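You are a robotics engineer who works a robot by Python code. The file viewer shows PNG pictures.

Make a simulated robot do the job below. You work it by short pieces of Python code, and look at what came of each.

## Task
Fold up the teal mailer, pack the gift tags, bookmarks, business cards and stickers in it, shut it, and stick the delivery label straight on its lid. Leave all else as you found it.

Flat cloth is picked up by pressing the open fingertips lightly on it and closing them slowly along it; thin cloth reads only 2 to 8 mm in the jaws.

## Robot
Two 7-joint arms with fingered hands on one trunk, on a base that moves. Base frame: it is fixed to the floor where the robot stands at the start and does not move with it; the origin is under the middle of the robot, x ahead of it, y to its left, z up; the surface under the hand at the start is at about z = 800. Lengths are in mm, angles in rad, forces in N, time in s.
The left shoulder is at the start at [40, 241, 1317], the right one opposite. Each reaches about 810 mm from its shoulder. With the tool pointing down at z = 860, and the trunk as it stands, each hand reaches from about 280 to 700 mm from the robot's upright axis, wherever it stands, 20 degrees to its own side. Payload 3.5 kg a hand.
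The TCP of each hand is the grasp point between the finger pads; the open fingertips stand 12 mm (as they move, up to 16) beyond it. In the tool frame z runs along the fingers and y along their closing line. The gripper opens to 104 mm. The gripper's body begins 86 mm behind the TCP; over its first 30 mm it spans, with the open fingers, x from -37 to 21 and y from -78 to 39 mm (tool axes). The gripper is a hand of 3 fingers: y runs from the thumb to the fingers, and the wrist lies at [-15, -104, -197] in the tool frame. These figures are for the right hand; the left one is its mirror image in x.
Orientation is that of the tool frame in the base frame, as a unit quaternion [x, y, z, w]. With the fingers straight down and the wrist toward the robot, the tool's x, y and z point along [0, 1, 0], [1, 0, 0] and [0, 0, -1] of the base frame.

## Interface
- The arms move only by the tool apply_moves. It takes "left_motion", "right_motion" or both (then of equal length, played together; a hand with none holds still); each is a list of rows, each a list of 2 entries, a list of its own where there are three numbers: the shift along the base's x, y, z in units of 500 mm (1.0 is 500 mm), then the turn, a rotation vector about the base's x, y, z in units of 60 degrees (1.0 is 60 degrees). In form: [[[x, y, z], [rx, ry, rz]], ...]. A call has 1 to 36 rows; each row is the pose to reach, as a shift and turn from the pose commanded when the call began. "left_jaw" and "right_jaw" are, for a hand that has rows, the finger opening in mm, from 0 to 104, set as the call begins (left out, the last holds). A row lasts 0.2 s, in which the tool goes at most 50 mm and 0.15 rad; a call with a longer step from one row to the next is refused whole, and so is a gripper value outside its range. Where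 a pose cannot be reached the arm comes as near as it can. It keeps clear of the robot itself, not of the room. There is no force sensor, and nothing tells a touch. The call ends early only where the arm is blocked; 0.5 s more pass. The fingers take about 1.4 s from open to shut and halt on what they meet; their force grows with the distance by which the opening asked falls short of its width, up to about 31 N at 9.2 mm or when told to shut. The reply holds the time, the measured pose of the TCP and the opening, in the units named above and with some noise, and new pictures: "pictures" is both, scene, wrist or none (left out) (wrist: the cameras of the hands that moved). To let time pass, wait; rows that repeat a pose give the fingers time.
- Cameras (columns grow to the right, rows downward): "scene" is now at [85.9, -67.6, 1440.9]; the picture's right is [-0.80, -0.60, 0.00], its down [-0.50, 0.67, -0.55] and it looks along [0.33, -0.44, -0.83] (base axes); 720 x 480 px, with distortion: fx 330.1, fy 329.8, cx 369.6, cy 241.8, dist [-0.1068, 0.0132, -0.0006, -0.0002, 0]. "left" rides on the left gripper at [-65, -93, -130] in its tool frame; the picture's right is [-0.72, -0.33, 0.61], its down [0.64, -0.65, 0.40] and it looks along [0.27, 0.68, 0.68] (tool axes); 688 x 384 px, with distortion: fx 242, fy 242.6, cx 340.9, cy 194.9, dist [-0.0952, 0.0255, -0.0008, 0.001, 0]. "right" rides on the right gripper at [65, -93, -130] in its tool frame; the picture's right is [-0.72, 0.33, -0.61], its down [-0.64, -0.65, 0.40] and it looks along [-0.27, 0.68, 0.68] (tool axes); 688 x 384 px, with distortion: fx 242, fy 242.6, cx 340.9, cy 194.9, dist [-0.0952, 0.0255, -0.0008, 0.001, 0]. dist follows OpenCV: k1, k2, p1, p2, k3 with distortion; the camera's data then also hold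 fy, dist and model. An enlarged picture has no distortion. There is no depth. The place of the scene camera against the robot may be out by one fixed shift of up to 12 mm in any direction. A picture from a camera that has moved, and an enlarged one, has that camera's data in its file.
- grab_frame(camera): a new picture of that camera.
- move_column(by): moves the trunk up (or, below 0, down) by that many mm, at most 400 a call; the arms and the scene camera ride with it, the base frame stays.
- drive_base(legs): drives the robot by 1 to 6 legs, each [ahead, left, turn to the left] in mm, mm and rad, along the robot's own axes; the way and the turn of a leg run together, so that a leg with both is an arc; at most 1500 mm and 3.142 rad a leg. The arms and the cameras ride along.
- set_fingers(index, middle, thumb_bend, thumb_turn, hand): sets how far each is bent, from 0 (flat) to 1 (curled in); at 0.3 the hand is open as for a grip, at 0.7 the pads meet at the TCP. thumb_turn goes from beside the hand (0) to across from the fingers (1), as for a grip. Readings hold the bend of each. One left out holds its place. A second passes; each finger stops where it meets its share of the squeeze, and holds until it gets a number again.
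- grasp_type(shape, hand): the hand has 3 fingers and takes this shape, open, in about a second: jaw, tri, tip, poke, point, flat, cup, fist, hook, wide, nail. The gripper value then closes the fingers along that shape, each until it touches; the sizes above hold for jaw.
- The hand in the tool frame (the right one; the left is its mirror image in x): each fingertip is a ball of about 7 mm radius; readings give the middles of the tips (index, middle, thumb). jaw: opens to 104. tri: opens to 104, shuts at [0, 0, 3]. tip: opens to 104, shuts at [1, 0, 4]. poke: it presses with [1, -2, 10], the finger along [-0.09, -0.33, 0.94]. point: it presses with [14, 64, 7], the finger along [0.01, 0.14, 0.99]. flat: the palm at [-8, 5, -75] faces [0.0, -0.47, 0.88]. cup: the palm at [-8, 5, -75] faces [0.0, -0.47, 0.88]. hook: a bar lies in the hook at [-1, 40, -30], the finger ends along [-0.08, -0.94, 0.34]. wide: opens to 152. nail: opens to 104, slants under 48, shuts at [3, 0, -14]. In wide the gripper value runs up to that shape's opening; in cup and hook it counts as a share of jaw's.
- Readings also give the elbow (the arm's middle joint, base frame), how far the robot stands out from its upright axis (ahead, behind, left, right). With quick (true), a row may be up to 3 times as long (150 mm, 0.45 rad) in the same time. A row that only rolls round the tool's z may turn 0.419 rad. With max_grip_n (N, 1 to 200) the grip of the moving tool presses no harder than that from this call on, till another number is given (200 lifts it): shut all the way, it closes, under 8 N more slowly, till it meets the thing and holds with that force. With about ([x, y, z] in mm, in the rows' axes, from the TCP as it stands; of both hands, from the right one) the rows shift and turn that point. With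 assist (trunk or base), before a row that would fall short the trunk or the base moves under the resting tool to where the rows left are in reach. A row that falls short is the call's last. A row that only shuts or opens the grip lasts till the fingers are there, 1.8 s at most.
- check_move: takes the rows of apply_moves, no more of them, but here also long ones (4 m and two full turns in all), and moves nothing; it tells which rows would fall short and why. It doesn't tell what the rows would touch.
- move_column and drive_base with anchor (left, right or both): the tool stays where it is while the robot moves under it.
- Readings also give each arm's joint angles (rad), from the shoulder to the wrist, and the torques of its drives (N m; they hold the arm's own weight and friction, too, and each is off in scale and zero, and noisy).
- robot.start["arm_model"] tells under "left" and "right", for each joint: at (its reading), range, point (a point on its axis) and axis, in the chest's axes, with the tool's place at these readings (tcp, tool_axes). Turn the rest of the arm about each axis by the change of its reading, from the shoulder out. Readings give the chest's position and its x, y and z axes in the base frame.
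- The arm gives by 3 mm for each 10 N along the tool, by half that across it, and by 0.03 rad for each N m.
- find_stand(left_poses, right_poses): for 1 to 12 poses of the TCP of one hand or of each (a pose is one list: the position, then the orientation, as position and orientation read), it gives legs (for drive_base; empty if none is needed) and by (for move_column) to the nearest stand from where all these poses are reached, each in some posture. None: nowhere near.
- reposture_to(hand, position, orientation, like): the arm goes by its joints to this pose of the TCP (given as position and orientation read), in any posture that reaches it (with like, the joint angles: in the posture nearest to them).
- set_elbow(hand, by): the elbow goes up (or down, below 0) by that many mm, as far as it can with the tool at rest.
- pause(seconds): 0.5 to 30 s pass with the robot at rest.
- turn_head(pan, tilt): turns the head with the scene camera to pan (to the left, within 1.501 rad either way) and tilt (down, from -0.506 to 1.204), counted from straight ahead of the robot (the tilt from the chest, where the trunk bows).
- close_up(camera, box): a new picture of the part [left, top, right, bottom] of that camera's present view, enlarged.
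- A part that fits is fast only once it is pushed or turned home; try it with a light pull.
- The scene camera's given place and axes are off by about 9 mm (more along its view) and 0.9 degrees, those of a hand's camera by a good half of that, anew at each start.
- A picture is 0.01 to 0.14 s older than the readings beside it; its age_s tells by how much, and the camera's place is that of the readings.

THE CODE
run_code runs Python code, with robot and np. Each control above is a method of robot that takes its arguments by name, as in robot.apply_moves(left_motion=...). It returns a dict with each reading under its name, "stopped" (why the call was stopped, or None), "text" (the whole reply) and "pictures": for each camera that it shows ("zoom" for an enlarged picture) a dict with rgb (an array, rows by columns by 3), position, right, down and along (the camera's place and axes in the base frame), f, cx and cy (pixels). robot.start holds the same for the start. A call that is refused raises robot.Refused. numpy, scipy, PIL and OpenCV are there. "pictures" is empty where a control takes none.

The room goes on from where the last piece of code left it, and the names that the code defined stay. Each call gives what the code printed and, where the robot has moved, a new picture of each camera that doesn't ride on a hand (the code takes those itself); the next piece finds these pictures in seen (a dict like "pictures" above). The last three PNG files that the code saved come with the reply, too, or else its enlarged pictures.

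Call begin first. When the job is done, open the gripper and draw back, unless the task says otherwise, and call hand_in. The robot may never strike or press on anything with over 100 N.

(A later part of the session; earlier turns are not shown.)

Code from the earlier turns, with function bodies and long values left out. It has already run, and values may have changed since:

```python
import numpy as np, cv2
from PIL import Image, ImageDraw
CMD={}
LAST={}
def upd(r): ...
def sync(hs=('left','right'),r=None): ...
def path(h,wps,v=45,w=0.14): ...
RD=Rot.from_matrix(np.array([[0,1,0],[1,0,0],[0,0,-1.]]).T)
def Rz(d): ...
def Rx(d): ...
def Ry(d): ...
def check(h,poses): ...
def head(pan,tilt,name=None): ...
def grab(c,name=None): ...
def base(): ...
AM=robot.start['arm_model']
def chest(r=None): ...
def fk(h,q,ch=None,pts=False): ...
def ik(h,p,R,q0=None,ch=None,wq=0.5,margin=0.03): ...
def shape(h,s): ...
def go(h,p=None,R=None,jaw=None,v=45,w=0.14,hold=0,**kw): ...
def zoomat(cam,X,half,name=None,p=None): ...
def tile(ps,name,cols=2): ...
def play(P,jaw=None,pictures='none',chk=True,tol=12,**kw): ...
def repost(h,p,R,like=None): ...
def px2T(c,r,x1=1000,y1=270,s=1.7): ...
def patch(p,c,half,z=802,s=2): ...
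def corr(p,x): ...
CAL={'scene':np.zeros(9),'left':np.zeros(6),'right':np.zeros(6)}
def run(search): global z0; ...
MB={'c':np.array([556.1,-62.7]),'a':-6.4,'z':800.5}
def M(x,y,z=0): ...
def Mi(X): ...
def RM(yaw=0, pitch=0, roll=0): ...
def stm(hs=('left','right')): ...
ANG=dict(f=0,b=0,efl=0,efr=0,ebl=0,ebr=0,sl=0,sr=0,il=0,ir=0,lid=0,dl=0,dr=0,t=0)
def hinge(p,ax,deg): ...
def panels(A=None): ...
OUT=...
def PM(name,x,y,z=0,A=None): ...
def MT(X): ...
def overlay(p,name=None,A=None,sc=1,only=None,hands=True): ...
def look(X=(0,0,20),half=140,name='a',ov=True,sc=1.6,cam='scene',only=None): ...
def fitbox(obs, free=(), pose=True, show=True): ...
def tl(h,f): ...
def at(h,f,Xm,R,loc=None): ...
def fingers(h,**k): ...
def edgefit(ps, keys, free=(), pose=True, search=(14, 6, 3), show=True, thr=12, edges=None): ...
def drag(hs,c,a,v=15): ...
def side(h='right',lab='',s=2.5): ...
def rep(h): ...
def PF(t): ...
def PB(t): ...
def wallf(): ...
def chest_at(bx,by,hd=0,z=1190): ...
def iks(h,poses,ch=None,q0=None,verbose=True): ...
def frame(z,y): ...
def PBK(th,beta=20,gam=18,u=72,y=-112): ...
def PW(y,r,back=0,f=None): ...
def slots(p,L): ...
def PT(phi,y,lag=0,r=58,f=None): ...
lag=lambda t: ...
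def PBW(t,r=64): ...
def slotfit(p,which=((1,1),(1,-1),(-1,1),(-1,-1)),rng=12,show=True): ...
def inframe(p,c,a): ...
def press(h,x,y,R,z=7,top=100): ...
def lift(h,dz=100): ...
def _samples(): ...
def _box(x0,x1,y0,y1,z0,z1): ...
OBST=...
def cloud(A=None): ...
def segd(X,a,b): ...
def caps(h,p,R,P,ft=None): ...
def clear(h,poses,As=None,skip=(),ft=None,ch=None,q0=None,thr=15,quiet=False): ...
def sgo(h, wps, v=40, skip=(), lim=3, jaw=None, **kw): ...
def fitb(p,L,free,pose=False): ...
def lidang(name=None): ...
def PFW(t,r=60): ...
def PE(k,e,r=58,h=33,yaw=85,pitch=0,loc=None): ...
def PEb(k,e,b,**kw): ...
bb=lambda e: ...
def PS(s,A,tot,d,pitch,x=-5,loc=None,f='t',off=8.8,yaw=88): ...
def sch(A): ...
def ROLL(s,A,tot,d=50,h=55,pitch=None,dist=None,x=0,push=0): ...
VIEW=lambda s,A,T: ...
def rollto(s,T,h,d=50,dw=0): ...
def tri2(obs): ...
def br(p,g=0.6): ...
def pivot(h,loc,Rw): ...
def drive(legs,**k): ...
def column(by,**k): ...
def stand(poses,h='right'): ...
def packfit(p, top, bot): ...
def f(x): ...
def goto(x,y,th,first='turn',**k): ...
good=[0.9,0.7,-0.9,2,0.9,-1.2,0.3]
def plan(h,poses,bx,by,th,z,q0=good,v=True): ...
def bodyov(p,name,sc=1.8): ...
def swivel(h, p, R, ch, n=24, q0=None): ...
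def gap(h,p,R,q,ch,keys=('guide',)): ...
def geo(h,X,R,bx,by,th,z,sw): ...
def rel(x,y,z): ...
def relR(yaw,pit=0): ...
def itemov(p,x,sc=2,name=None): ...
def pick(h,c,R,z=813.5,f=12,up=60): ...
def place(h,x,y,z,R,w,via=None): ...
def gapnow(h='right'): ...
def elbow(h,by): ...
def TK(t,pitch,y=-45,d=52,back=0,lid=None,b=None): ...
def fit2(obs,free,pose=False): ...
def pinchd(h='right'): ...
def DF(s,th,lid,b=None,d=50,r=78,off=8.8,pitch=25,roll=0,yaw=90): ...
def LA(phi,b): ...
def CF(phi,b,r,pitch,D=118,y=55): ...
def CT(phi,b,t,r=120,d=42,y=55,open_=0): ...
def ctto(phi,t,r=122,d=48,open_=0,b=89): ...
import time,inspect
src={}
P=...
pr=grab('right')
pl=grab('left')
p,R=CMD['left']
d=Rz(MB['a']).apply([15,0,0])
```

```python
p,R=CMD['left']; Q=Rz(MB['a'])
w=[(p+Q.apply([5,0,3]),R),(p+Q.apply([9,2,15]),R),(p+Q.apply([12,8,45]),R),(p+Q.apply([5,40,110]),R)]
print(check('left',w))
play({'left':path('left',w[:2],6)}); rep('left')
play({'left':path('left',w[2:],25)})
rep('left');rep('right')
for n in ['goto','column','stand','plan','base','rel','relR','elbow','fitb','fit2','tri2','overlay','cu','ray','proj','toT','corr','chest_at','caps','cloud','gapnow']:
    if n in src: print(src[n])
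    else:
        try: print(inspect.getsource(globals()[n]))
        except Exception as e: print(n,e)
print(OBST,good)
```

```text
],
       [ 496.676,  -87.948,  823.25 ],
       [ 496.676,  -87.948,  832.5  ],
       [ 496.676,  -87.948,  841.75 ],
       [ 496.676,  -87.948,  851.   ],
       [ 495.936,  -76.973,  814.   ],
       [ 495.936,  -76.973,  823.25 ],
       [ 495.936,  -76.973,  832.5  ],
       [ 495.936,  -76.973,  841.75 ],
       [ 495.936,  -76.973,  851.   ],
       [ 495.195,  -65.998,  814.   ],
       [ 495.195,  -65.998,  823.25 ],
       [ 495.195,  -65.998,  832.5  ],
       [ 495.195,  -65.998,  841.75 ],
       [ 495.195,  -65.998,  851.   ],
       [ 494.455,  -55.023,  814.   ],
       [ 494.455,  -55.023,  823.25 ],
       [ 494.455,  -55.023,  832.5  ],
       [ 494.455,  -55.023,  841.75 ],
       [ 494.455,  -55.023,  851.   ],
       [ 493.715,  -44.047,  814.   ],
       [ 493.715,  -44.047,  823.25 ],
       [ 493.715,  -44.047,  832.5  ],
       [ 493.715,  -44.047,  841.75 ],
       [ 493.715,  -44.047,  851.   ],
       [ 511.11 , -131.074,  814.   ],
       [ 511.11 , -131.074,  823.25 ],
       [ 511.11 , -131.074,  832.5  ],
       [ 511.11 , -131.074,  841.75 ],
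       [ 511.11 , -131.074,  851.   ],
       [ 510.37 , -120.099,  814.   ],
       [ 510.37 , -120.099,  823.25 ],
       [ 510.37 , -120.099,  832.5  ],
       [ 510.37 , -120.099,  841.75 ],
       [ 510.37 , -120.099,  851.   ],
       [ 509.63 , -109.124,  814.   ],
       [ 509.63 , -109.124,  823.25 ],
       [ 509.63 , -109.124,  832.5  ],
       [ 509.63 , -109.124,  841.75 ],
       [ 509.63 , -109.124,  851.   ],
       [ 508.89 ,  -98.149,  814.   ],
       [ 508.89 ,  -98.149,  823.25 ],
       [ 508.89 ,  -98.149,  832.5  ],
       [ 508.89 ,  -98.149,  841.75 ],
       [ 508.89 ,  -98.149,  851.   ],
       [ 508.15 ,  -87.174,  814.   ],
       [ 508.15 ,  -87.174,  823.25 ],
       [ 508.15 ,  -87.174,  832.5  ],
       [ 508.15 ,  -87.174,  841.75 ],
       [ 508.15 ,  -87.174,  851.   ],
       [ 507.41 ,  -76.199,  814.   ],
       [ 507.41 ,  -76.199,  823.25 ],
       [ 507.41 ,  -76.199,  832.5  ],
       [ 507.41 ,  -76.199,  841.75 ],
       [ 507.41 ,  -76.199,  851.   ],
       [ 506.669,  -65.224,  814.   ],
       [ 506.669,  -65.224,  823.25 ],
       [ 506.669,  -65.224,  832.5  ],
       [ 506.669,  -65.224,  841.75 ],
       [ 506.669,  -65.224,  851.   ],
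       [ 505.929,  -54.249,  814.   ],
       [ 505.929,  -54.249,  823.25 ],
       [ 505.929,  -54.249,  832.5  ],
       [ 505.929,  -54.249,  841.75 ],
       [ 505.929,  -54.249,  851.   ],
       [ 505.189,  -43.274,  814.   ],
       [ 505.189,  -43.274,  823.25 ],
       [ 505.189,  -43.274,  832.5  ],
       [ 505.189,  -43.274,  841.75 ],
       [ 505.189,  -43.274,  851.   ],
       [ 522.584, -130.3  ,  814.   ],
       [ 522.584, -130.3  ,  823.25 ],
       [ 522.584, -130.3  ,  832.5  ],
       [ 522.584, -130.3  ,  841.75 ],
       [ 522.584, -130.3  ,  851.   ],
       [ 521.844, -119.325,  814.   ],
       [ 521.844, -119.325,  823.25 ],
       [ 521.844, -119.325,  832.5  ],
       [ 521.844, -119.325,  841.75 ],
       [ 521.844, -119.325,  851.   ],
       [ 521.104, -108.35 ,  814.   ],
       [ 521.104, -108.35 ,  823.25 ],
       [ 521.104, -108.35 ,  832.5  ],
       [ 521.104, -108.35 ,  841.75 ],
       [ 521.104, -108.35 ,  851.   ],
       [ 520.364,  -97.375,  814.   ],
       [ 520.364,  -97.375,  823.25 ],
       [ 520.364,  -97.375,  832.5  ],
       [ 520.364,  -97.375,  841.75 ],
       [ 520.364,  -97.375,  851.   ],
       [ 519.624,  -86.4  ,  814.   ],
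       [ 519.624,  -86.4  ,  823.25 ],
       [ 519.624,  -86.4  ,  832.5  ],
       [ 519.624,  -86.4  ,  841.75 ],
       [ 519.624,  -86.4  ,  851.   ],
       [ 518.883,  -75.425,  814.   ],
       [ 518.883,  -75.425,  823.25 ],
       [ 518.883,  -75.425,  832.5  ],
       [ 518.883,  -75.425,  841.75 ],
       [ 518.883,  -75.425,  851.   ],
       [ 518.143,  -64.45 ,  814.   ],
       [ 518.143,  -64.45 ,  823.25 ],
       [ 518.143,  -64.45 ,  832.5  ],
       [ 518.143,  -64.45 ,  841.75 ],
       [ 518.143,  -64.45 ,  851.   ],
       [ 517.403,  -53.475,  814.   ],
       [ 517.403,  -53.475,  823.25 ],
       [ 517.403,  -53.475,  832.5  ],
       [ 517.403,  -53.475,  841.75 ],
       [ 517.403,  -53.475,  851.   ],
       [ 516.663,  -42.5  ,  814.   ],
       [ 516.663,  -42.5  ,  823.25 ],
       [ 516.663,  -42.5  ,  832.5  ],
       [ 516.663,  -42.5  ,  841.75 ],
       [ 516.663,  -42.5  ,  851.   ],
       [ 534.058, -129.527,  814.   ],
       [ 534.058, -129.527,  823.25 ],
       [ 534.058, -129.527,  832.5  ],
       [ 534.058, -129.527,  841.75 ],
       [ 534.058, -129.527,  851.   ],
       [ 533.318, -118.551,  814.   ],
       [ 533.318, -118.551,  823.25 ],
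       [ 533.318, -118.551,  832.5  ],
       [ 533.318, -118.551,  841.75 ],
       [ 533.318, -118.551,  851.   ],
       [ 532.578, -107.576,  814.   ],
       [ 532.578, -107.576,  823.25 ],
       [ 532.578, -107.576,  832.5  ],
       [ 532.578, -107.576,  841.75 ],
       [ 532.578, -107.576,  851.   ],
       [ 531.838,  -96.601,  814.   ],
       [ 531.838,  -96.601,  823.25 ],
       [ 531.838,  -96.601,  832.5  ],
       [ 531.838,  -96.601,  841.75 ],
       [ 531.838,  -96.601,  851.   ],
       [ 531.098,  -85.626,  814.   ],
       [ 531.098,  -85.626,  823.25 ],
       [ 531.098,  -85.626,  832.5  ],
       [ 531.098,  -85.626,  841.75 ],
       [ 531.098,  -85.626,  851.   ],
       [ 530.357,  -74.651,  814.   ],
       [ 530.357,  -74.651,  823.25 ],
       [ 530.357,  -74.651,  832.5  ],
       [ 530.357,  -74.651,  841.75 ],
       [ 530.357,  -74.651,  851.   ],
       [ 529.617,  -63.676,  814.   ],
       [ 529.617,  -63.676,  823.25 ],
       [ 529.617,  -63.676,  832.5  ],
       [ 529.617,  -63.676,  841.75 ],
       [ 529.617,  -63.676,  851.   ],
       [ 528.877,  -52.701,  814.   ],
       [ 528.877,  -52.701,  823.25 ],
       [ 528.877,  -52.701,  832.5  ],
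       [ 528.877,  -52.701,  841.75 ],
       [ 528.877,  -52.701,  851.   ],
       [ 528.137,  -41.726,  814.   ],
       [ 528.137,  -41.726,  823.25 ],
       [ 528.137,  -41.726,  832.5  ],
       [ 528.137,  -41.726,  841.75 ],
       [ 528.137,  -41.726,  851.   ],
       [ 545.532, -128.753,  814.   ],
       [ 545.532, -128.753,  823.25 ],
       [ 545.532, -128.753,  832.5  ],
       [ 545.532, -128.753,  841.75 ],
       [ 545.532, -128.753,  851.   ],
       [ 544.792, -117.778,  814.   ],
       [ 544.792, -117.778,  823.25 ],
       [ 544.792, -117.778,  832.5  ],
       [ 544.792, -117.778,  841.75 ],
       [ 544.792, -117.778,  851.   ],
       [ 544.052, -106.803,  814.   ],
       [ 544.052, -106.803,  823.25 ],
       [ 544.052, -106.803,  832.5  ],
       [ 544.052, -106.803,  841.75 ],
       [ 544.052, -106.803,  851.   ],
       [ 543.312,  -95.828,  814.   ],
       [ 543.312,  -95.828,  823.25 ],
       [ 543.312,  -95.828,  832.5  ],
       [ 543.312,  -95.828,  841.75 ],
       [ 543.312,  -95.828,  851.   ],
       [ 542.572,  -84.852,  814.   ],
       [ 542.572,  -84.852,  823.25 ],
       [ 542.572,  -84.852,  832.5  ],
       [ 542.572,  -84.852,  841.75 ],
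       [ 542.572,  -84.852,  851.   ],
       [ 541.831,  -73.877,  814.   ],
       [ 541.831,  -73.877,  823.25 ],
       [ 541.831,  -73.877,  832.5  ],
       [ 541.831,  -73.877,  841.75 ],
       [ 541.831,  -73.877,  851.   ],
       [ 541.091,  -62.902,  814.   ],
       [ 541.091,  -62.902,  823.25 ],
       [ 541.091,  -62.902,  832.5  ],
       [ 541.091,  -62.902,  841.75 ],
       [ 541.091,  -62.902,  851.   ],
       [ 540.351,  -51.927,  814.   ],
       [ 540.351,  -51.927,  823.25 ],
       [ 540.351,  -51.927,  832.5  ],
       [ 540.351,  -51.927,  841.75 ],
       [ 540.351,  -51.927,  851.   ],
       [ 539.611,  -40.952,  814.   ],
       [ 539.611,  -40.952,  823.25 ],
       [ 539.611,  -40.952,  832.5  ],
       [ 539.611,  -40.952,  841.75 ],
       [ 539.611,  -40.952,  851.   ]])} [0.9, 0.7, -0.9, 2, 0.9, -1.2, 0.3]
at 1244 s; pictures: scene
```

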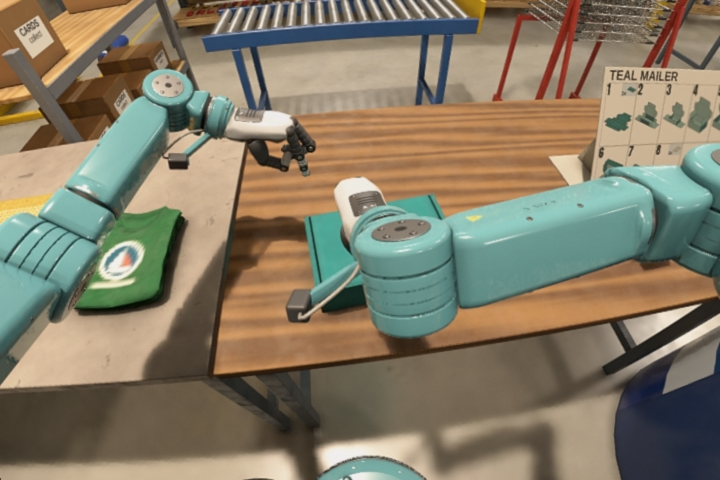

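```python
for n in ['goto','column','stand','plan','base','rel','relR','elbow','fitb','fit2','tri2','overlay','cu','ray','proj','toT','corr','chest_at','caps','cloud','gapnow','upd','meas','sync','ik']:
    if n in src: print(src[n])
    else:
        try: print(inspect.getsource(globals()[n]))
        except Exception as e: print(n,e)
print({k:(v.min(0).round(),v.max(0).round()) for k,v in OBST.items()},good, CAL)
```

```text
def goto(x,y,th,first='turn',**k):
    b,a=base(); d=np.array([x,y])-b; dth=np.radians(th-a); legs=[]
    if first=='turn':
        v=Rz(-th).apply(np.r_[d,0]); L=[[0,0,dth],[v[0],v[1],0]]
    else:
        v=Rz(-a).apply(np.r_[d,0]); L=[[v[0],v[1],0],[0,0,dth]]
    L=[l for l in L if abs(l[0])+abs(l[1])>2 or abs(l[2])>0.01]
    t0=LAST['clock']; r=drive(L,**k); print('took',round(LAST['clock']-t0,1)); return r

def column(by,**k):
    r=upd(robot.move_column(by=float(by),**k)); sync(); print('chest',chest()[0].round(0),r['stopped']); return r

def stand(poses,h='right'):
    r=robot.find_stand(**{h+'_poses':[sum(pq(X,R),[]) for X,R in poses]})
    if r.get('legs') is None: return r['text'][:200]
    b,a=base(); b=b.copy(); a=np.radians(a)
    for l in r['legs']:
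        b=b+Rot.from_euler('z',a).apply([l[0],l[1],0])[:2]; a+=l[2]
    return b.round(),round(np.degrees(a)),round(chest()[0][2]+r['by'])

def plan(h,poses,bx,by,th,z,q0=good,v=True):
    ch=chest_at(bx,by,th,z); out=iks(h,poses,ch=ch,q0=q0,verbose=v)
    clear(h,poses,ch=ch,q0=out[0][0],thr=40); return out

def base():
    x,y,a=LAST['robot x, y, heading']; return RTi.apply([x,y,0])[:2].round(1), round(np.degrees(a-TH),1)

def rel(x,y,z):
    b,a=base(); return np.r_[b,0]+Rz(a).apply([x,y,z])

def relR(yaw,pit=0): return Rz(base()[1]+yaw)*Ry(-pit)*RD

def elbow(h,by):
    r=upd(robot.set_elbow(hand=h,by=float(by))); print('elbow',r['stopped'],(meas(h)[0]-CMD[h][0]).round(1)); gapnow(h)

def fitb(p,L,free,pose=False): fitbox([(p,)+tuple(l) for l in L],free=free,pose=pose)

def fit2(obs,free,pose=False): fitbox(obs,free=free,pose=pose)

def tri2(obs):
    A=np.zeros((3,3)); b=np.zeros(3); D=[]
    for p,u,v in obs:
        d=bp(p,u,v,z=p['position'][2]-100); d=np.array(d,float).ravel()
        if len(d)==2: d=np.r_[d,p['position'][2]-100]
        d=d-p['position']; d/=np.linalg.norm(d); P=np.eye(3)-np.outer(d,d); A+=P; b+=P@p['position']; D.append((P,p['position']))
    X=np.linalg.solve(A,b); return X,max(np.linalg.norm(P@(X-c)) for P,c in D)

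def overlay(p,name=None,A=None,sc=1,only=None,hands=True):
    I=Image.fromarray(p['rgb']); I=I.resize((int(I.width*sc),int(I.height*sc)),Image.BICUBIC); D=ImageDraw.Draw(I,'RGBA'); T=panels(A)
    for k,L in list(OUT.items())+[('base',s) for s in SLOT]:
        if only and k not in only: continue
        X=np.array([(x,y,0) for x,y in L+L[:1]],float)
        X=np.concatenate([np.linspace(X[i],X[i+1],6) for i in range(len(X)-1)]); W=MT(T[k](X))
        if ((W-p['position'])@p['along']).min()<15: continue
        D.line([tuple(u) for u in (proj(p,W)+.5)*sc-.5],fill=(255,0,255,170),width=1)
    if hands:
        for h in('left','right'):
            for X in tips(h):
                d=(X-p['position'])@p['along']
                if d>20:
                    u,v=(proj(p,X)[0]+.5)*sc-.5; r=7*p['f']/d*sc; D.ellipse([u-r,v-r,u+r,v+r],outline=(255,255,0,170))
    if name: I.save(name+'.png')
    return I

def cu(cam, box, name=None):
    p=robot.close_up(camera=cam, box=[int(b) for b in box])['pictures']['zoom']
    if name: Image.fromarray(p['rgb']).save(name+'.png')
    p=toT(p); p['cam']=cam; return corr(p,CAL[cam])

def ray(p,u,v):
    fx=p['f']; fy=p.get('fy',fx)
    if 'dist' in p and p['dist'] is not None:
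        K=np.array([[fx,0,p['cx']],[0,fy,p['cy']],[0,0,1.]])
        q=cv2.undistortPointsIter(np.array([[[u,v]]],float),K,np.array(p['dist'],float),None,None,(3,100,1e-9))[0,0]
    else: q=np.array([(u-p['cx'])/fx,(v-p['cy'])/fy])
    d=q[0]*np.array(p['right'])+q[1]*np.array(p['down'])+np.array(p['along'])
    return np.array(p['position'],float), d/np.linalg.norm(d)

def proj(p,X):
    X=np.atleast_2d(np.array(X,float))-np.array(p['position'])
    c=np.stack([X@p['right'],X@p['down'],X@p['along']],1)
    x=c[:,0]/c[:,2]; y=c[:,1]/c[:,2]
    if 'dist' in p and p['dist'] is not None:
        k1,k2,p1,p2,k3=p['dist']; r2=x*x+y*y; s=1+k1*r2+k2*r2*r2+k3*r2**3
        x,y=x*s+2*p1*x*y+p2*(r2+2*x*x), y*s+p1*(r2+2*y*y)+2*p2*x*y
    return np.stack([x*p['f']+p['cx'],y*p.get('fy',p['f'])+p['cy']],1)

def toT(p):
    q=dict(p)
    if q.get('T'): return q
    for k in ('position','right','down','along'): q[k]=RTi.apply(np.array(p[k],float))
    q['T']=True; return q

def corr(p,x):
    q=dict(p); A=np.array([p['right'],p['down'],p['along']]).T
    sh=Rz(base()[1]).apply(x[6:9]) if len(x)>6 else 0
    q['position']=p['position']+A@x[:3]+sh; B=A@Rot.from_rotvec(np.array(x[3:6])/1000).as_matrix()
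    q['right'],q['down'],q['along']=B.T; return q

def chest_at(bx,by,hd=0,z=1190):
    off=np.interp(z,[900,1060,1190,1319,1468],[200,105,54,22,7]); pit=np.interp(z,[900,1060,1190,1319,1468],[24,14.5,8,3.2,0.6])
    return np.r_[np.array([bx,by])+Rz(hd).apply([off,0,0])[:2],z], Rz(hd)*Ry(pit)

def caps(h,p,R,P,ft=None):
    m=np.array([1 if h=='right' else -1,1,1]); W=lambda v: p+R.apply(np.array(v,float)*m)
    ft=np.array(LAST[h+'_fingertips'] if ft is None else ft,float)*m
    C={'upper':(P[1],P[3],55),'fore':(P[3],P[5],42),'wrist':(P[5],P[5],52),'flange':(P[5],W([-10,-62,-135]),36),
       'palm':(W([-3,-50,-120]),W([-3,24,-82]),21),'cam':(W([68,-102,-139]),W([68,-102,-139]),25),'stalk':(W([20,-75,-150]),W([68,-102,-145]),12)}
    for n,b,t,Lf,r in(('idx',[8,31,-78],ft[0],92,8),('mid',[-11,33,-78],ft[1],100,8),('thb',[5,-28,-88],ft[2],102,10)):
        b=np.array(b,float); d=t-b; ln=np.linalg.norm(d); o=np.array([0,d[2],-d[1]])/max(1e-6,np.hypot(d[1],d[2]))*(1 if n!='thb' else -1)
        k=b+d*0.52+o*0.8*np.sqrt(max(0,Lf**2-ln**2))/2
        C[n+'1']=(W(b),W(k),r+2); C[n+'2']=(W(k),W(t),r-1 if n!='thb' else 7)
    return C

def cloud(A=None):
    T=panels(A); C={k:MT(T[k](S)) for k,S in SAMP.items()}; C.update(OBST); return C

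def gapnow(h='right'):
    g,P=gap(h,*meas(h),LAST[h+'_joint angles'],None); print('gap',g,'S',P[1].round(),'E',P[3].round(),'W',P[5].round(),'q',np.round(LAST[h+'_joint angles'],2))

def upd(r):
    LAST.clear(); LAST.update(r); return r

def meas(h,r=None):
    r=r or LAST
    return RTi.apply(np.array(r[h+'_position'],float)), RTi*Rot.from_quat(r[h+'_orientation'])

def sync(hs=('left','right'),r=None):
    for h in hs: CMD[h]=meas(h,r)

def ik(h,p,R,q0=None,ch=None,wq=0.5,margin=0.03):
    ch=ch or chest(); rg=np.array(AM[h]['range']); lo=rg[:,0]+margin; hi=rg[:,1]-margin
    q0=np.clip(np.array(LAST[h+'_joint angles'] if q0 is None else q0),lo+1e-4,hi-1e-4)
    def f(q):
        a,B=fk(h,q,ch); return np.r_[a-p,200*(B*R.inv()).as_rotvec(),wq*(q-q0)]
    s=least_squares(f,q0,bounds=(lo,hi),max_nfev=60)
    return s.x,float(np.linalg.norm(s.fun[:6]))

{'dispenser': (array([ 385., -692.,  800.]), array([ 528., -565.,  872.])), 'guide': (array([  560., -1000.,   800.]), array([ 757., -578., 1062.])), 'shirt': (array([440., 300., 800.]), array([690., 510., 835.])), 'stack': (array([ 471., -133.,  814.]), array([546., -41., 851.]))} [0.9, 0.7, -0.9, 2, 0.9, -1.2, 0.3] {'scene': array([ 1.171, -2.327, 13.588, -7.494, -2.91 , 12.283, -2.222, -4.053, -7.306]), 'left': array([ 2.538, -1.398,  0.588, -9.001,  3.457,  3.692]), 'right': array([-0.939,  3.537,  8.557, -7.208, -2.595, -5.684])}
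at 1244 s; pictures: none, as the robot has not moved
```

```python
ANG.update({'lid':91,'t':90,'b':89})
wl=[(CMD['left'][0]+np.array([-30,60,60]),RM(-80,26)),(rel(450,330,1060),relR(-30,30))]
wr=[(CMD['right'][0]+np.array([0,-60,40]),RM(5,25)),(rel(450,-300,1060),relR(25,30))]
for h,w in(('left',wl),('right',wr)):
    P=path(h,w,30); clear(h,P,thr=60); print(check(h,w)); iks(h,w)
```

```text
left ik err 0.0 margin 0.29 close: []
every row is in reach
left fingertips at the last pose, as now bent (base frame): [[539.0, 35.0, 1059.0], [537.0, 66.0, 1100.0], [525.0, 56.0, 1095.0]]
l e 0.0 margin 0.87 j6 [ 0.83  0.78 -0.43  1.63  1.69 -1.14 -0.75] elb [ 288.  401. 1066.] wr [ 519.  275. 1162.]
l e 0.0 margin 0.29 j4 [ 0.14  0.67  0.49  2.22  1.29 -1.26 -0.29] elb [154. 424. 990.] wr [ 356.  379. 1179.]
right ik err 6.2 margin 0.03 close: []
every row is in reach
right fingertips at the last pose, as now bent (base frame): [[207.0, -478.0, 1070.0], [205.0, -495.0, 1070.0], [132.0, -476.0, 1030.0]]
r e 0.0 margin 0.20 j4 [ 1.57  0.52 -1.68  2.31  0.3  -1.42  1.55] elb [ 224. -413. 1182.] wr [ 247. -134. 1162.]
r e 0.0 margin 0.15 j4 [ 1.48  1.7  -1.54  2.36  0.77 -0.35  0.76] elb [ -90. -527. 1221.] wr [ 169. -431. 1179.]
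at 1244 s; pictures: scene
```

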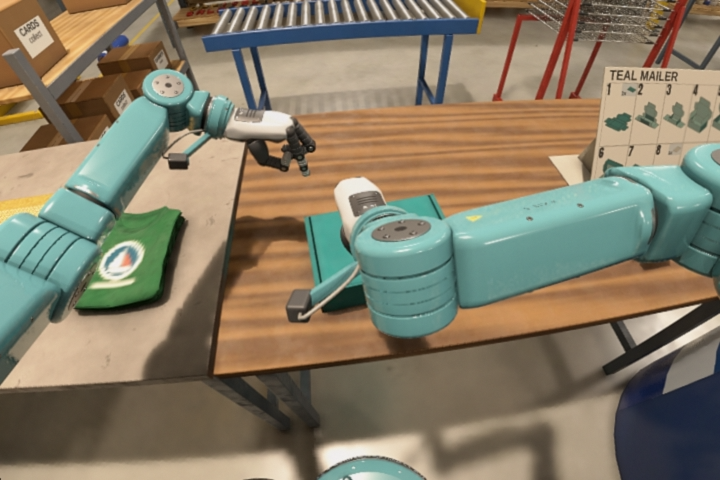

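```python
sgo('left',wl,v=35)
wr=[(CMD['right'][0]+np.array([30,-60,30]),RM(10,25)),(rel(520,-280,1040),relR(25,25))]
iks('right',wr); iks('right',wr[1:],q0=good)
sgo('right',wr,v=35); gapnow('right'); gapnow('left')
a=look((0,0,60),110,'a',ov=True,sc=1.5,only=['lid','f','sl','sr'])
```

```text
r e 0.0 margin 0.32 j4 [ 1.57  0.55 -1.7   2.19  0.3  -1.2   1.48] elb [ 218. -420. 1183.] wr [ 281. -149. 1152.]
r e 0.0 margin 0.39 j4 [ 1.72  1.4  -1.77  2.12  0.85 -0.45  0.74] elb [  -1. -536. 1215.] wr [ 253. -424. 1175.]
r e 0.0 margin 0.39 j4 [ 0.73  1.31 -0.65  2.12  0.98 -0.64  0.46] elb [  -6. -529. 1154.] wr [ 253. -424. 1175.]
gap (297, 'mid2') S [ -16. -232. 1214.] E [   1. -534. 1215.] W [ 253. -421. 1171.] q [ 1.79  1.4  -1.83  2.13  0.83 -0.44  0.77]
gap (832, 'idx1') S [  85.  239. 1214.] E [ 124.  517. 1101.] W [ 358.  382. 1176.] q [-0.27  1.14  0.52  2.22  1.46 -0.71 -0.17]
at 1249 s; pictures: scene, a.png
```

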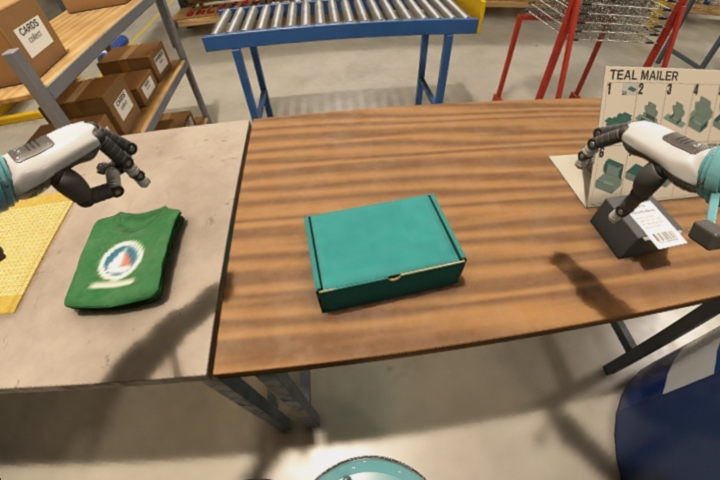

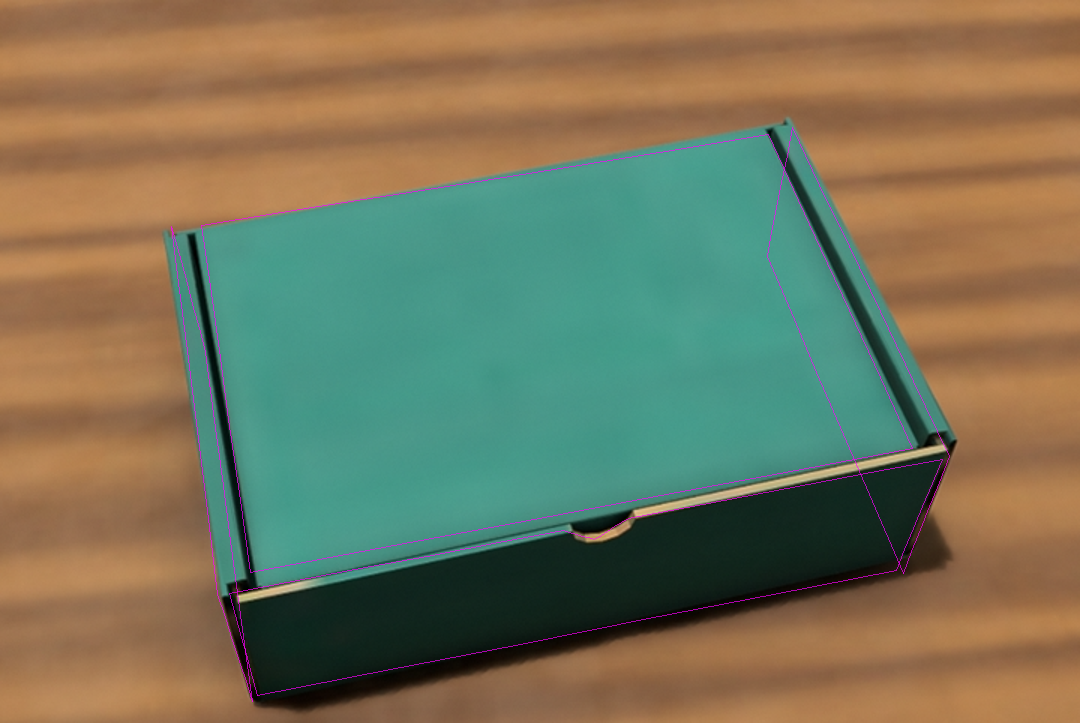

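```python
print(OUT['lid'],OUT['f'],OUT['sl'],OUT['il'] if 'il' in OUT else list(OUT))
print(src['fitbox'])
pbox0=a
p=head(-0.6,0.8)
X=np.array([450,-640,870.])
z1=zoomat('scene',X,70,'a'); z2=zoomat('scene',np.array([640,-780,930.]),130,'b')
```

```text
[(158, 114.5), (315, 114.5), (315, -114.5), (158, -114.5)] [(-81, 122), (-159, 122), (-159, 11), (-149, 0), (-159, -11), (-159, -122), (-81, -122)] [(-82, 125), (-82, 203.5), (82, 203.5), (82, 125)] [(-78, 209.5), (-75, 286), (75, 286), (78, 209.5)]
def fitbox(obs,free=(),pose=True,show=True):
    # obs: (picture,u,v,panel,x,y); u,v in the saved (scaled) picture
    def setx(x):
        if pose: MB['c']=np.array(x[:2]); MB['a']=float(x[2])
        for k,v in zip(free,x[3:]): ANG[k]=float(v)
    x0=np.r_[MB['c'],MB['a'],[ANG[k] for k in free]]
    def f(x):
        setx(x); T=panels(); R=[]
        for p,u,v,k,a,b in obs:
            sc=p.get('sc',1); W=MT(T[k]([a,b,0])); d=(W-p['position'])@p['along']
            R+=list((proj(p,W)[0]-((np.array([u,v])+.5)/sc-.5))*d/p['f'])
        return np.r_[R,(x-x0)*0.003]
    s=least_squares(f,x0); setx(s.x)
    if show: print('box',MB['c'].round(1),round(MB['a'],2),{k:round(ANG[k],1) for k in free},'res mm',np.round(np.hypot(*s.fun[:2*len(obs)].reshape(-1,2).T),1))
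at 1251 s; pictures: scene, a.png, b.png
```

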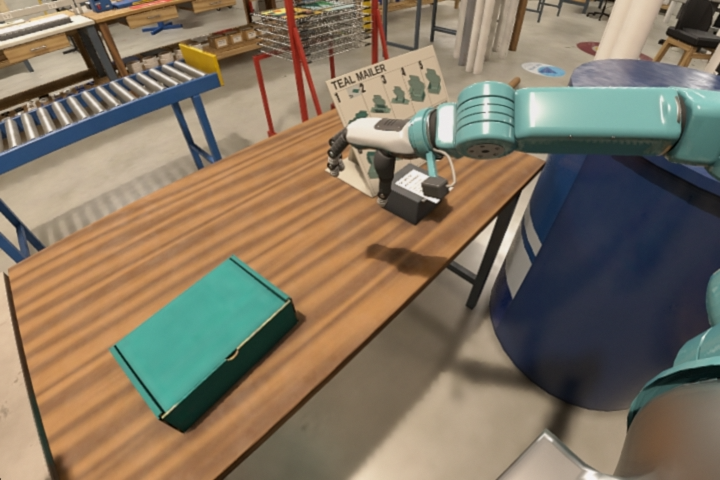

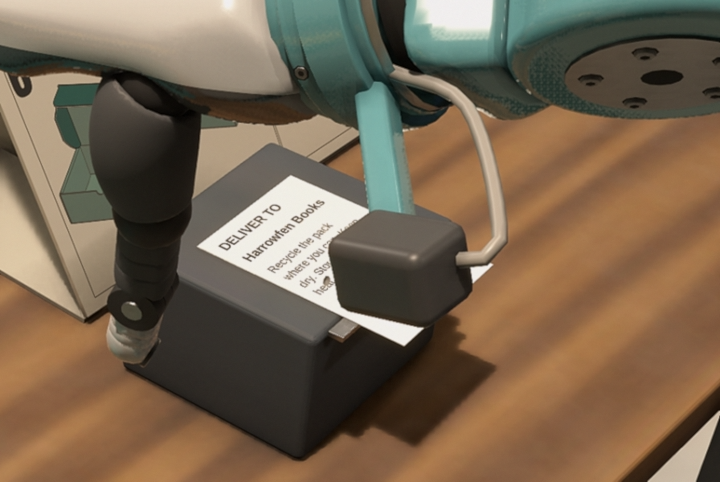

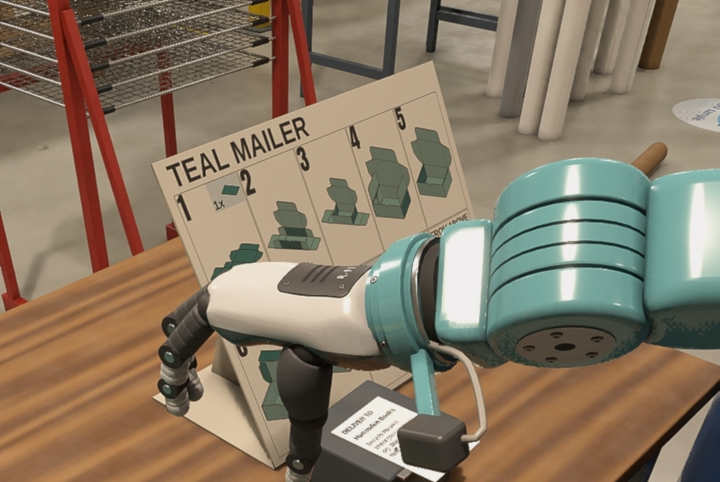

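```python
fitb(pbox0,[(238,598,'f',-159,122),(946,448,'f',-159,-122),(254,702,'f',-81,122),(899,568,'f',-81,-122),(166,231,'sl',82,203.5),(790,119,'sr',82,-203.5)],[],True)
def RT_(yaw=0,pitch=0,roll=0): return Rz(yaw)*Ry(-pitch)*Rx(roll)*RD
for bx,by,th in [(-100,-400,0),(-130,-400,0),(-100,-450,0),(-100,-350,0)]:
  for pit in (70,85):
    print(bx,by,th,pit)
    plan('right',[(np.array([330,-650,900.]),RT_(0,pit)),(np.array([398,-650,872.]),RT_(0,pit))],bx,by,th,1217)
```

```text
box [488.2 -82. ] 5.04 {} res mm [1.2 1.7 3.1 1.7 0.9 2.4]
-100 -400 0 70
r e 0.1 margin 0.57 j4 [ 0.23  0.96 -1.22  1.95 -1.6  -1.35  2.18] elb [  -2. -872. 1022.] wr [ 109. -665.  869.]
r e 0.0 margin 0.71 j7 [ 0.37  0.83 -1.2   1.69 -1.57 -1.23  2.29] elb [  32. -844. 1000.] wr [ 177. -665.  841.]
right ik err 0.0 margin 0.57 close: [('idx2', 'dispenser', 17, 1), ('mid2', 'dispenser', 18, 1), ('thb2', 'dispenser', 37, 1)]
-100 -400 0 85
r e 0.2 margin 0.55 j6 [ 0.17  0.8  -1.1   1.67 -1.91 -1.46  2.37] elb [ -10. -839.  987.] wr [ 124. -665.  813.]
r e 0.0 margin 0.48 j7 [ 0.32  0.65 -1.1   1.37 -1.9  -1.39  2.52] elb [  31. -803.  967.] wr [ 192. -665.  785.]
right ik err 0.0 margin 0.48 close: [('idx2', 'dispenser', 20, 1), ('mid2', 'dispenser', 20, 1), ('thb2', 'dispenser', 22, 1)]
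-130 -400 0 70
r e 0.1 margin 0.62 j4 [ 0.24  0.92 -1.13  1.89 -1.58 -1.25  2.19] elb [ -26. -864. 1013.] wr [ 109. -665.  869.]
r e 0.0 margin 0.69 j7 [ 0.39  0.77 -1.12  1.61 -1.58 -1.15  2.31] elb [  11. -832.  992.] wr [ 177. -665.  841.]
right ik err 0.0 margin 0.62 close: [('idx2', 'dispenser', 17, 1), ('mid2', 'dispenser', 18, 1), ('thb2', 'dispenser', 37, 1)]
-130 -400 0 85
r e 0.0 margin 0.59 j7 [ 0.19  0.75 -1.02  1.61 -1.92 -1.37  2.41] elb [ -32. -828.  978.] wr [ 124. -665.  813.]
r e 0.0 margin 0.43 j7 [ 0.36  0.59 -1.04  1.28 -1.93 -1.33  2.58] elb [  14. -789.  962.] wr [ 192. -665.  785.]
right ik err 0.0 margin 0.43 close: [('idx2', 'dispenser', 20, 1), ('mid2', 'dispenser', 20, 1), ('thb2', 'dispenser', 22, 1)]
-100 -450 0 70
r e 0.1 margin 0.57 j4 [ 0.17  0.8  -1.14  1.95 -1.64 -1.27  2.05] elb [ -10. -889.  987.] wr [ 109. -665.  869.]
r e 0.0 margin 0.83 j4 [ 0.31  0.69 -1.12  1.69 -1.61 -1.18  2.17] elb [  27. -862.  972.] wr [ 177. -665.  841.]
right ik err 0.0 margin 0.57 close: [('idx2', 'dispenser', 17, 1), ('mid2', 'dispenser', 18, 1), ('thb2', 'dispenser', 37, 1)]
-100 -450 0 85
r e 0.2 margin 0.54 j6 [ 0.23  0.7  -1.2   1.67 -1.9  -1.47  2.25] elb [   4. -864.  969.] wr [ 124. -665.  813.]
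r e 0.0 margin 0.59 j7 [ 0.37  0.56 -1.18  1.37 -1.87 -1.41  2.41] elb [  44. -829.  956.] wr [ 192. -665.  785.]
right ik err 0.0 margin 0.54 close: [('idx2', 'dispenser', 20, 1), ('mid2', 'dispenser', 20, 1), ('thb2', 'dispenser', 22, 1)]
-100 -350 0 70
r e 0.0 margin 0.60 j4 [ 0.19  1.08 -1.17  1.92 -1.61 -1.34  2.32] elb [ -10. -843. 1049.] wr [ 109. -665.  869.]
r e 0.0 margin 0.58 j7 [ 0.34  0.92 -1.15  1.66 -1.59 -1.22  2.42] elb [  22. -816. 1019.] wr [ 177. -665.  841.]
right ik err 0.0 margin 0.58 close: [('idx2', 'dispenser', 17, 1), ('mid2', 'dispenser', 18, 1), ('thb2', 'dispenser', 37, 1)]
-100 -350 0 85
r e 0.0 margin 0.50 j7 [ 0.11  0.89 -1.02  1.64 -1.91 -1.46  2.5 ] elb [ -20. -809. 1005.] wr [ 124. -665.  813.]
r e 0.0 margin 0.36 j7 [ 0.29  0.73 -1.03  1.34 -1.92 -1.38  2.64] elb [  22. -773.  979.] wr [ 192. -665.  785.]
right ik err 0.0 margin 0.36 close: [('idx2', 'dispenser', 20, 1), ('mid2', 'dispenser', 20, 1), ('thb2', 'dispenser', 22, 1)]
at 1251 s; pictures: none, as the robot has not moved
```

```python
aa=np.radians(np.arange(20,161,3)); OBST['drum']=np.array([(-70+370*np.cos(t),-1243+370*np.sin(t),z) for t in aa for z in range(500,1400,25)])
OBST.pop('stack',None)
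def plan2(h,poses,bx,by,th,z,q0=good):
    ch=chest_at(bx,by,th,z); out=iks(h,poses,ch=ch,q0=q0); clear(h,poses,ch=ch,q0=out[0][0],thr=110,skip=('dispenser',)); return out
g2=[0.4,0.6,-0.7,1.8,-1.2,-1.0,2.0]
for bx,by,th in [(-80,-260,0),(-80,-280,-10),(-100,-250,-15),(-100,-200,-20)]:
  for pit in (70,85):
    print(bx,by,th,pit)
    plan2('right',[(np.array([330,-650,900.]),RT_(0,pit)),(np.array([398,-650,872.]),RT_(0,pit))],bx,by,th,1217,g2)
print(AM['right']['range'])
```

```text
-80 -260 0 70
r e 0.0 margin 0.39 j7 [-0.05  1.24 -0.95  1.82 -1.67 -1.36  2.61] elb [ -17. -778. 1092.] wr [ 109. -665.  869.]
r e 0.0 margin 0.31 j7 [ 0.15  1.06 -0.95  1.58 -1.71 -1.19  2.69] elb [   9. -752. 1047.] wr [ 177. -665.  841.]
right ik err 0.0 margin 0.31 close: [('upper', 'drum', 44, 0), ('fore', 'drum', 57, 0), ('palm', 'table', 102, 1)]
-80 -260 0 85
r e 0.0 margin 0.27 j7 [ 0.04  1.05 -0.98  1.55 -1.88 -1.56  2.74] elb [ -12. -750. 1043.] wr [ 124. -665.  813.]
r e 0.0 margin 0.14 j7 [ 0.24  0.87 -1.    1.25 -1.91 -1.45  2.86] elb [  27. -716. 1005.] wr [ 192. -665.  785.]
right ik err 0.0 margin 0.14 close: [('upper', 'drum', 72, 0), ('palm', 'table', 82, 1), ('fore', 'drum', 85, 0)]
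-80 -280 -10 70
r e 0.0 margin 0.45 j7 [ 0.17  1.05 -0.99  1.8  -1.76 -1.09  2.55] elb [ -76. -779. 1046.] wr [ 109. -665.  869.]
r e 0.0 margin 0.34 j7 [ 0.35  0.87 -1.02  1.52 -1.81 -0.98  2.66] elb [ -30. -750. 1009.] wr [ 177. -665.  841.]
right ik err 0.0 margin 0.34 close: [('upper', 'drum', 39, 0), ('fore', 'drum', 52, 0), ('palm', 'table', 102, 1)]
-80 -280 -10 85
r e 0.0 margin 0.28 j7 [ 0.26  0.9  -1.09  1.52 -1.97 -1.37  2.72] elb [ -52. -753. 1012.] wr [ 124. -665.  813.]
r e 0.0 margin 0.14 j7 [ 0.44  0.7  -1.11  1.18 -2.   -1.32  2.86] elb [   1. -716.  983.] wr [ 192. -665.  785.]
right ik err 0.0 margin 0.14 close: [('upper', 'drum', 66, 0), ('fore', 'drum', 79, 0), ('palm', 'table', 82, 1)]
-100 -250 -15 70
r e 0.0 margin 0.32 j7 [ 0.36  0.98 -1.05  1.66 -1.81 -0.96  2.68] elb [-103. -744. 1035.] wr [ 109. -665.  869.]
r e 0.0 margin 0.19 j7 [ 0.53  0.77 -1.1   1.33 -1.9  -0.91  2.81] elb [ -45. -712. 1005.] wr [ 177. -665.  841.]
right ik err 0.0 margin 0.19 close: [('upper', 'drum', 76, 0), ('fore', 'drum', 89, 0), ('palm', 'table', 102, 1)]
-100 -250 -15 85
r e 0.0 margin 0.15 j7 [ 0.44  0.83 -1.16  1.36 -1.99 -1.29  2.85] elb [ -72. -718. 1006.] wr [ 124. -665.  813.]
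r e 0.1 margin 0.03 j7 [ 0.77  0.61 -1.58  0.94 -1.76 -1.44  2.97] elb [  18. -684. 1003.] wr [ 192. -665.  785.]
right ik err 0.1 margin 0.03 close: [('palm', 'table', 82, 1), ('upper', 'drum', 101, 0)]
-100 -200 -20 70
r e 0.0 margin 0.11 j7 [ 0.54  0.94 -1.15  1.48 -1.91 -0.92  2.89] elb [-112. -695. 1038.] wr [ 109. -665.  869.]
r e 0.5 margin 0.03 j7 [ 0.97  0.72 -1.75  1.12 -1.62 -1.12  2.97] elb [ -11. -678. 1049.] wr [ 177. -665.  842.]
right ik err 0.5 margin 0.03 close: [('palm', 'table', 102, 1)]
-100 -200 -20 85
r e 0.2 margin 0.03 j7 [ 0.89  0.78 -1.79  1.16 -1.69 -1.5   2.97] elb [ -37. -684. 1041.] wr [ 124. -665.  813.]
r e 21.4 margin 0.03 j7 [ 0.93  0.57 -1.83  0.9  -1.57 -1.42  2.97] elb [  12. -645. 1025.] wr [ 183. -645.  803.]
right ik err 21.4 margin 0.03 close: [('palm', 'table', 82, 1)]
[[-1.15192, 2.96706], [-0.40143, 2.56563], [-2.56563, 2.56563], [0.03491, 2.51327], [-2.86234, 2.86234], [-2.00713, 2.00713], [-3.00197, 3.00197]]
at 1251 s; pictures: none, as the robot has not moved
```

```python
def postures(h,pose,ch,n=40,seed=0):
    rs=np.random.RandomState(seed); rg=np.array(AM[h]['range']); S=[]
    for i in range(n):
        q0=rg[:,0]+(rg[:,1]-rg[:,0])*(0.15+0.7*rs.rand(7))
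        q,e=ik(h,*pose,q0,ch,wq=0.3)
        if e<1:
            m=np.minimum(q-rg[:,0],rg[:,1]-q); P=fk(h,q,ch,True)[2]; S.append((m.min(),q,P[3]))
    S.sort(key=lambda t:-t[0]); return S
for st_ in [(-80,-330,0),(-60,-300,0)]:
  ch=chest_at(*st_,1217); print(st_)
  for m,q,E in postures('right',(np.array([398,-650,872.]),RT_(0,75)),ch,50)[:14]: print('%.2f'%m,q.round(2),E.round())
ch=chest_at(-50,-20,0,1217); print('place')
for m,q,E in postures('right',(M(-50,0,100),RM(0,65)),ch,50)[:14]: print('%.2f'%m,q.round(2),E.round())
```

```text
(-80, -330, 0)
0.92 [-0.03  0.76 -0.62  1.59  1.14  1.05 -0.53] [ -24. -767.  984.]
0.92 [-0.07  0.71 -0.53  1.59  1.06  0.99 -0.49] [ -35. -756.  976.]
0.92 [-0.1   0.68 -0.48  1.59  1.02  0.95 -0.47] [ -40. -750.  972.]
0.92 [-0.1   0.67 -0.46  1.59  1.    0.94 -0.46] [ -42. -748.  970.]
0.92 [-0.17  0.53 -0.26  1.59  0.76  0.82 -0.32] [ -62. -716.  953.]
0.92 [-0.17  0.53 -0.27  1.59  0.78  0.82 -0.33] [ -61. -717.  954.]
0.92 [-0.16  0.56 -0.3   1.59  0.82  0.84 -0.36] [ -58. -723.  956.]
0.87 [-0.18  0.47 -0.19  1.59  0.66  0.77 -0.26] [ -67. -702.  947.]
0.87 [-0.18  0.47 -0.19  1.59  0.65  0.77 -0.25] [ -68. -701.  947.]
0.86 [-0.18  0.46 -0.19  1.59  0.65  0.77 -0.25] [ -68. -701.  946.]
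0.86 [-0.19  0.45 -0.18  1.59  0.63  0.77 -0.24] [ -69. -698.  946.]
0.80 [ 0.13  0.88 -0.91  1.59  1.33  1.21 -0.59] [   7. -788. 1005.]
0.76 [-0.2   0.36 -0.06  1.59  0.43  0.71 -0.1 ] [ -75. -674.  937.]
0.75 [ 0.19  0.9  -1.    1.59  1.37  1.25 -0.6 ] [  17. -792. 1010.]
(-60, -300, 0)
0.92 [-0.14  0.78 -0.5   1.59  1.07  1.04 -0.42] [ -27. -744.  993.]
0.92 [-0.16  0.76 -0.45  1.59  1.02  1.01 -0.4 ] [ -33. -738.  988.]
0.92 [-0.17  0.74 -0.43  1.59  1.01  1.   -0.39] [ -35. -736.  987.]
0.92 [-0.23  0.62 -0.25  1.59  0.81  0.89 -0.29] [ -53. -710.  970.]
0.91 [-0.24  0.59 -0.22  1.59  0.77  0.86 -0.26] [ -56. -703.  967.]
0.90 [-0.25  0.53 -0.15  1.59  0.67  0.82 -0.19] [ -62. -690.  960.]
0.90 [-0.25  0.53 -0.15  1.59  0.66  0.82 -0.19] [ -62. -689.  960.]
0.90 [-0.25  0.52 -0.13  1.59  0.64  0.81 -0.17] [ -63. -686.  958.]
0.90 [-0.26  0.5  -0.12  1.59  0.61  0.8  -0.16] [ -64. -683.  957.]
0.84 [-0.03  0.89 -0.72  1.59  1.22  1.17 -0.49] [  -3. -763. 1009.]
0.83 [-0.03  0.89 -0.73  1.59  1.23  1.17 -0.49] [  -2. -764. 1010.]
0.83 [-0.26  0.43 -0.04  1.59  0.47  0.76 -0.06] [ -69. -665.  949.]
0.76 [-0.26  0.35  0.04  1.59  0.32  0.73  0.05] [ -72. -646.  942.]
0.70 [ 0.14  0.98 -1.01  1.59  1.37  1.31 -0.53] [  27. -778. 1027.]
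place
0.71 [ 0.17  0.35 -0.92  1.8  -1.62 -0.88  1.78] [  49. -341.  924.]
0.71 [ 0.22  0.38 -1.    1.8  -1.57 -0.94  1.77] [  62. -350.  929.]
0.71 [ 0.26  0.4  -1.04  1.8  -1.54 -0.98  1.78] [  70. -355.  932.]
0.71 [ 0.29  0.42 -1.08  1.8  -1.52 -1.02  1.78] [  77. -359.  934.]
0.71 [ 0.36  0.45 -1.17  1.8  -1.47 -1.09  1.78] [  94. -367.  941.]
0.71 [ 0.45  0.48 -1.29  1.8  -1.4  -1.19  1.8 ] [ 116. -374.  952.]
0.71 [ 0.46  0.48 -1.3   1.8  -1.4  -1.2   1.8 ] [ 118. -375.  953.]
0.71 [ 0.51  0.49 -1.36  1.8  -1.37 -1.24  1.81] [ 128. -377.  958.]
0.71 [ 0.53  0.49 -1.39  1.8  -1.35 -1.26  1.81] [ 133. -378.  961.]
0.71 [ 0.54  0.5  -1.4   1.8   1.8   1.27 -1.32] [ 135. -379.  962.]
0.71 [ 0.3   0.42 -1.09  1.8   1.63  1.03 -1.36] [  80. -361.  936.]
0.71 [ 0.27  0.41 -1.05  1.8   1.61  0.99 -1.37] [  73. -357.  933.]
0.70 [ 0.11  0.3  -0.85  1.8  -1.68 -0.8   1.78] [  34. -330.  920.]
0.67 [ 0.08  0.27 -0.79  1.8   1.42  0.75 -1.35] [  24. -321.  918.]
at 1251 s; pictures: none, as the robot has not moved
```

```python
shape('right','jaw')
qp=[-0.17,0.53,-0.26,1.9,0.76,0.82,-0.32]
Pp=(rel(420,-300,1010),relR(0,65)); o=iks('right',[Pp],q0=qp)
repost('right',*Pp,like=o[0][0]); gapnow('right')
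print(robot.start.keys()); print(LAST['text'][-900:])
```

```text
r e 0.0 margin 0.12 j4 [-0.52  0.91 -0.11  2.39  1.75  0.74 -1.19] elb [-153. -444. 1048.] wr [ 100. -335.  999.]
gap (369, 'mid2') S [ -18. -232. 1218.] E [-153. -443. 1048.] W [ 100. -334.  998.] q [-0.51  0.9  -0.13  2.38  1.74  0.74 -1.18]
dict_keys(['stopped', 'text', 'clock', 'left_position', 'left_orientation', 'left_grip_width', 'left_shape', 'left_bend', 'left_fingertips', 'left_joint angles', 'left_joint torques', 'left_elbow', 'right_position', 'right_orientation', 'right_grip_width', 'right_shape', 'right_bend', 'right_fingertips', 'right_joint angles', 'right_joint torques', 'right_elbow', 'trunk travel left (down, up)', 'robot x, y, heading', 'stands out', 'chest position', 'chest axes', 'head pan, tilt', 'pictures', 'arm_model'])
-46.7], [-6.2, -3.3, -41.1]]
left_joint angles: [-0.274, 1.141, 0.51, 2.217, 1.457, -0.705, -0.169]
left_joint torques: [4.48, 9.75, 4.54, 1.85, 0.01, 0.75, 0.33]
left_elbow: [310.7, 431.1, 1102.9]
right_position: [156.2, -464.3, 1009.4]
right_orientation: [0.748, 0.389, 0.249, 0.477]
right_grip_width: 95.5
right_shape: jaw
right_bend: [0.32, 0.3, 0.34, 0.97]
right_fingertips: [[5.9, 57.8, 2.7], [-11.3, 59.4, 3.8], [-0.5, -60.4, 1.3]]
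right_joint angles: [-0.51, 0.902, -0.129, 2.381, 1.735, 0.745, -1.185]
right_joint torques: [1.37, 4.35, 3.33, 4.68, -0.57, 0.25, 0.07]
right_elbow: [-311.1, -354.6, 1045.2]
trunk travel left (down, up): [-314.0, 440.0]
robot x, y, heading: [-17.2, 23.1, -0.606]
stands out: [487.0, 240.0, 593.0, 552.0]
chest position: [14.9, 1.5, 1220.4]
chest axes: [[0.8188, -0.5623, -0.1161], [0.5661, 0.8243, 0.0], [0.0958, -0.0657, 0.9932]]
head pan, tilt: [-0.6, 0.799]
at 1257 s; pictures: scene
```

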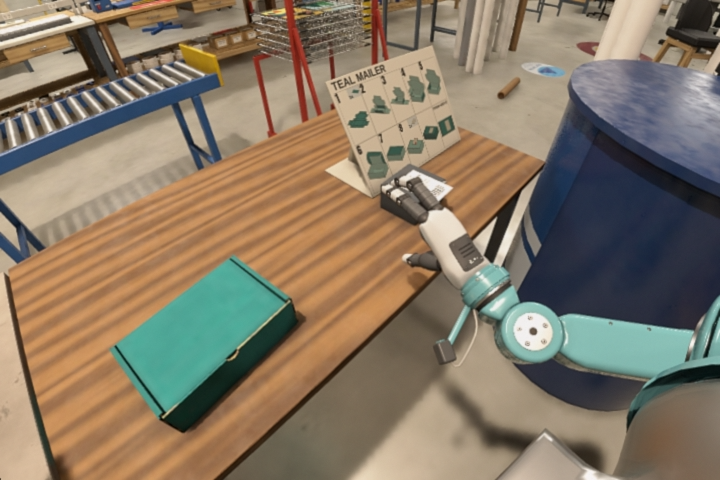

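```python
sgo('right',[(rel(450,-290,980),relR(0,65))],v=30)
elbow('right',-70)
print(LAST['stands out'])
ch=chest_at(-80,-310,0,1217)
P=fk('right',LAST['right_joint angles'],ch,True); print(P[0].round(),P[2][3].round())
clear('right',[(P[0],P[1])],ch=ch,thr=150)
P=fk('left',LAST['left_joint angles'],ch,True); print(P[0].round(),P[2][3].round())
clear('left',[(P[0],P[1])],ch=ch,thr=150);
```

```text
elbow None [ 1.4  0.  -0.2]
gap (335, 'mid2') S [ -17. -232. 1218.] E [-143. -286.  948.] W [ 132. -330.  969.] q [-0.37  0.26  0.1   2.23  1.44  0.09 -1.18]
[490.0, 240.0, 593.0, 378.0]
[ 376. -602.  975.] [-126. -630.  945.]
right ik err 0.0 margin 0.28 close: [('thb2', 'dispenser', 52, 0), ('thb1', 'dispenser', 92, 0), ('idx2', 'dispenser', 148, 0), ('mid2', 'dispenser', 148, 0)]
[ 379.   19. 1056.] [ -33.  211. 1101.]
left ik err 0.0 margin 0.30 close: []
at 1261 s; pictures: scene
```

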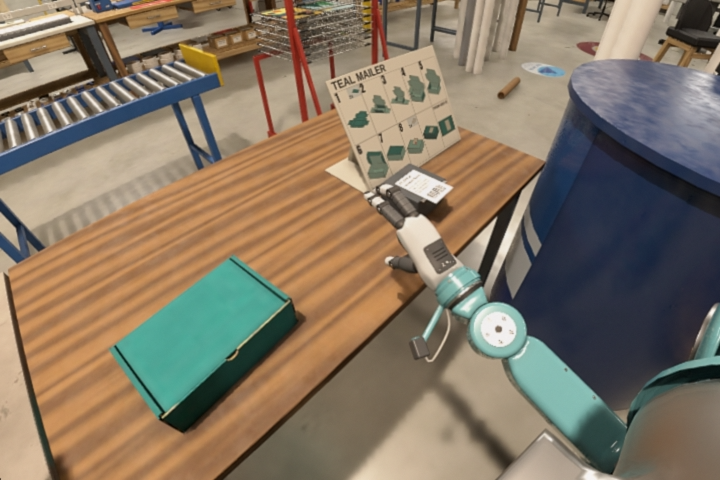

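```python
X=np.array([450,-645,870.])
zA=zoomat('scene',X,60); zA['sc']=1.5
Image.fromarray(zA['rgb']).resize((1080,int(zA['rgb'].shape[0]*1.5)),Image.BICUBIC).save('a.png')
goto(-110,-310,0,first='turn'); print(base(),chest()[0]); sync()
p=head(-0.5,0.75)
zB=zoomat('scene',X,60); zB['sc']=1.5
Image.fromarray(zB['rgb']).resize((1080,int(zB['rgb'].shape[0]*1.5)),Image.BICUBIC).save('b.png')
z2=zoomat('scene',np.array([620,-830,890.]),75); Image.fromarray(z2['rgb']).resize((1080,int(z2['rgb'].shape[0]*1.5)),Image.BICUBIC).save('c.png')
```

```text
base (array([-108.4, -310.2]), np.float64(0.3)) None [490.0, 240.0, 593.0, 379.0]
took 6.3
(array([-108.4, -310.2]), np.float64(0.3)) [ -67.38  -310.319 1220.2  ]
at 1270 s; pictures: scene, a.png, b.png, c.png
```

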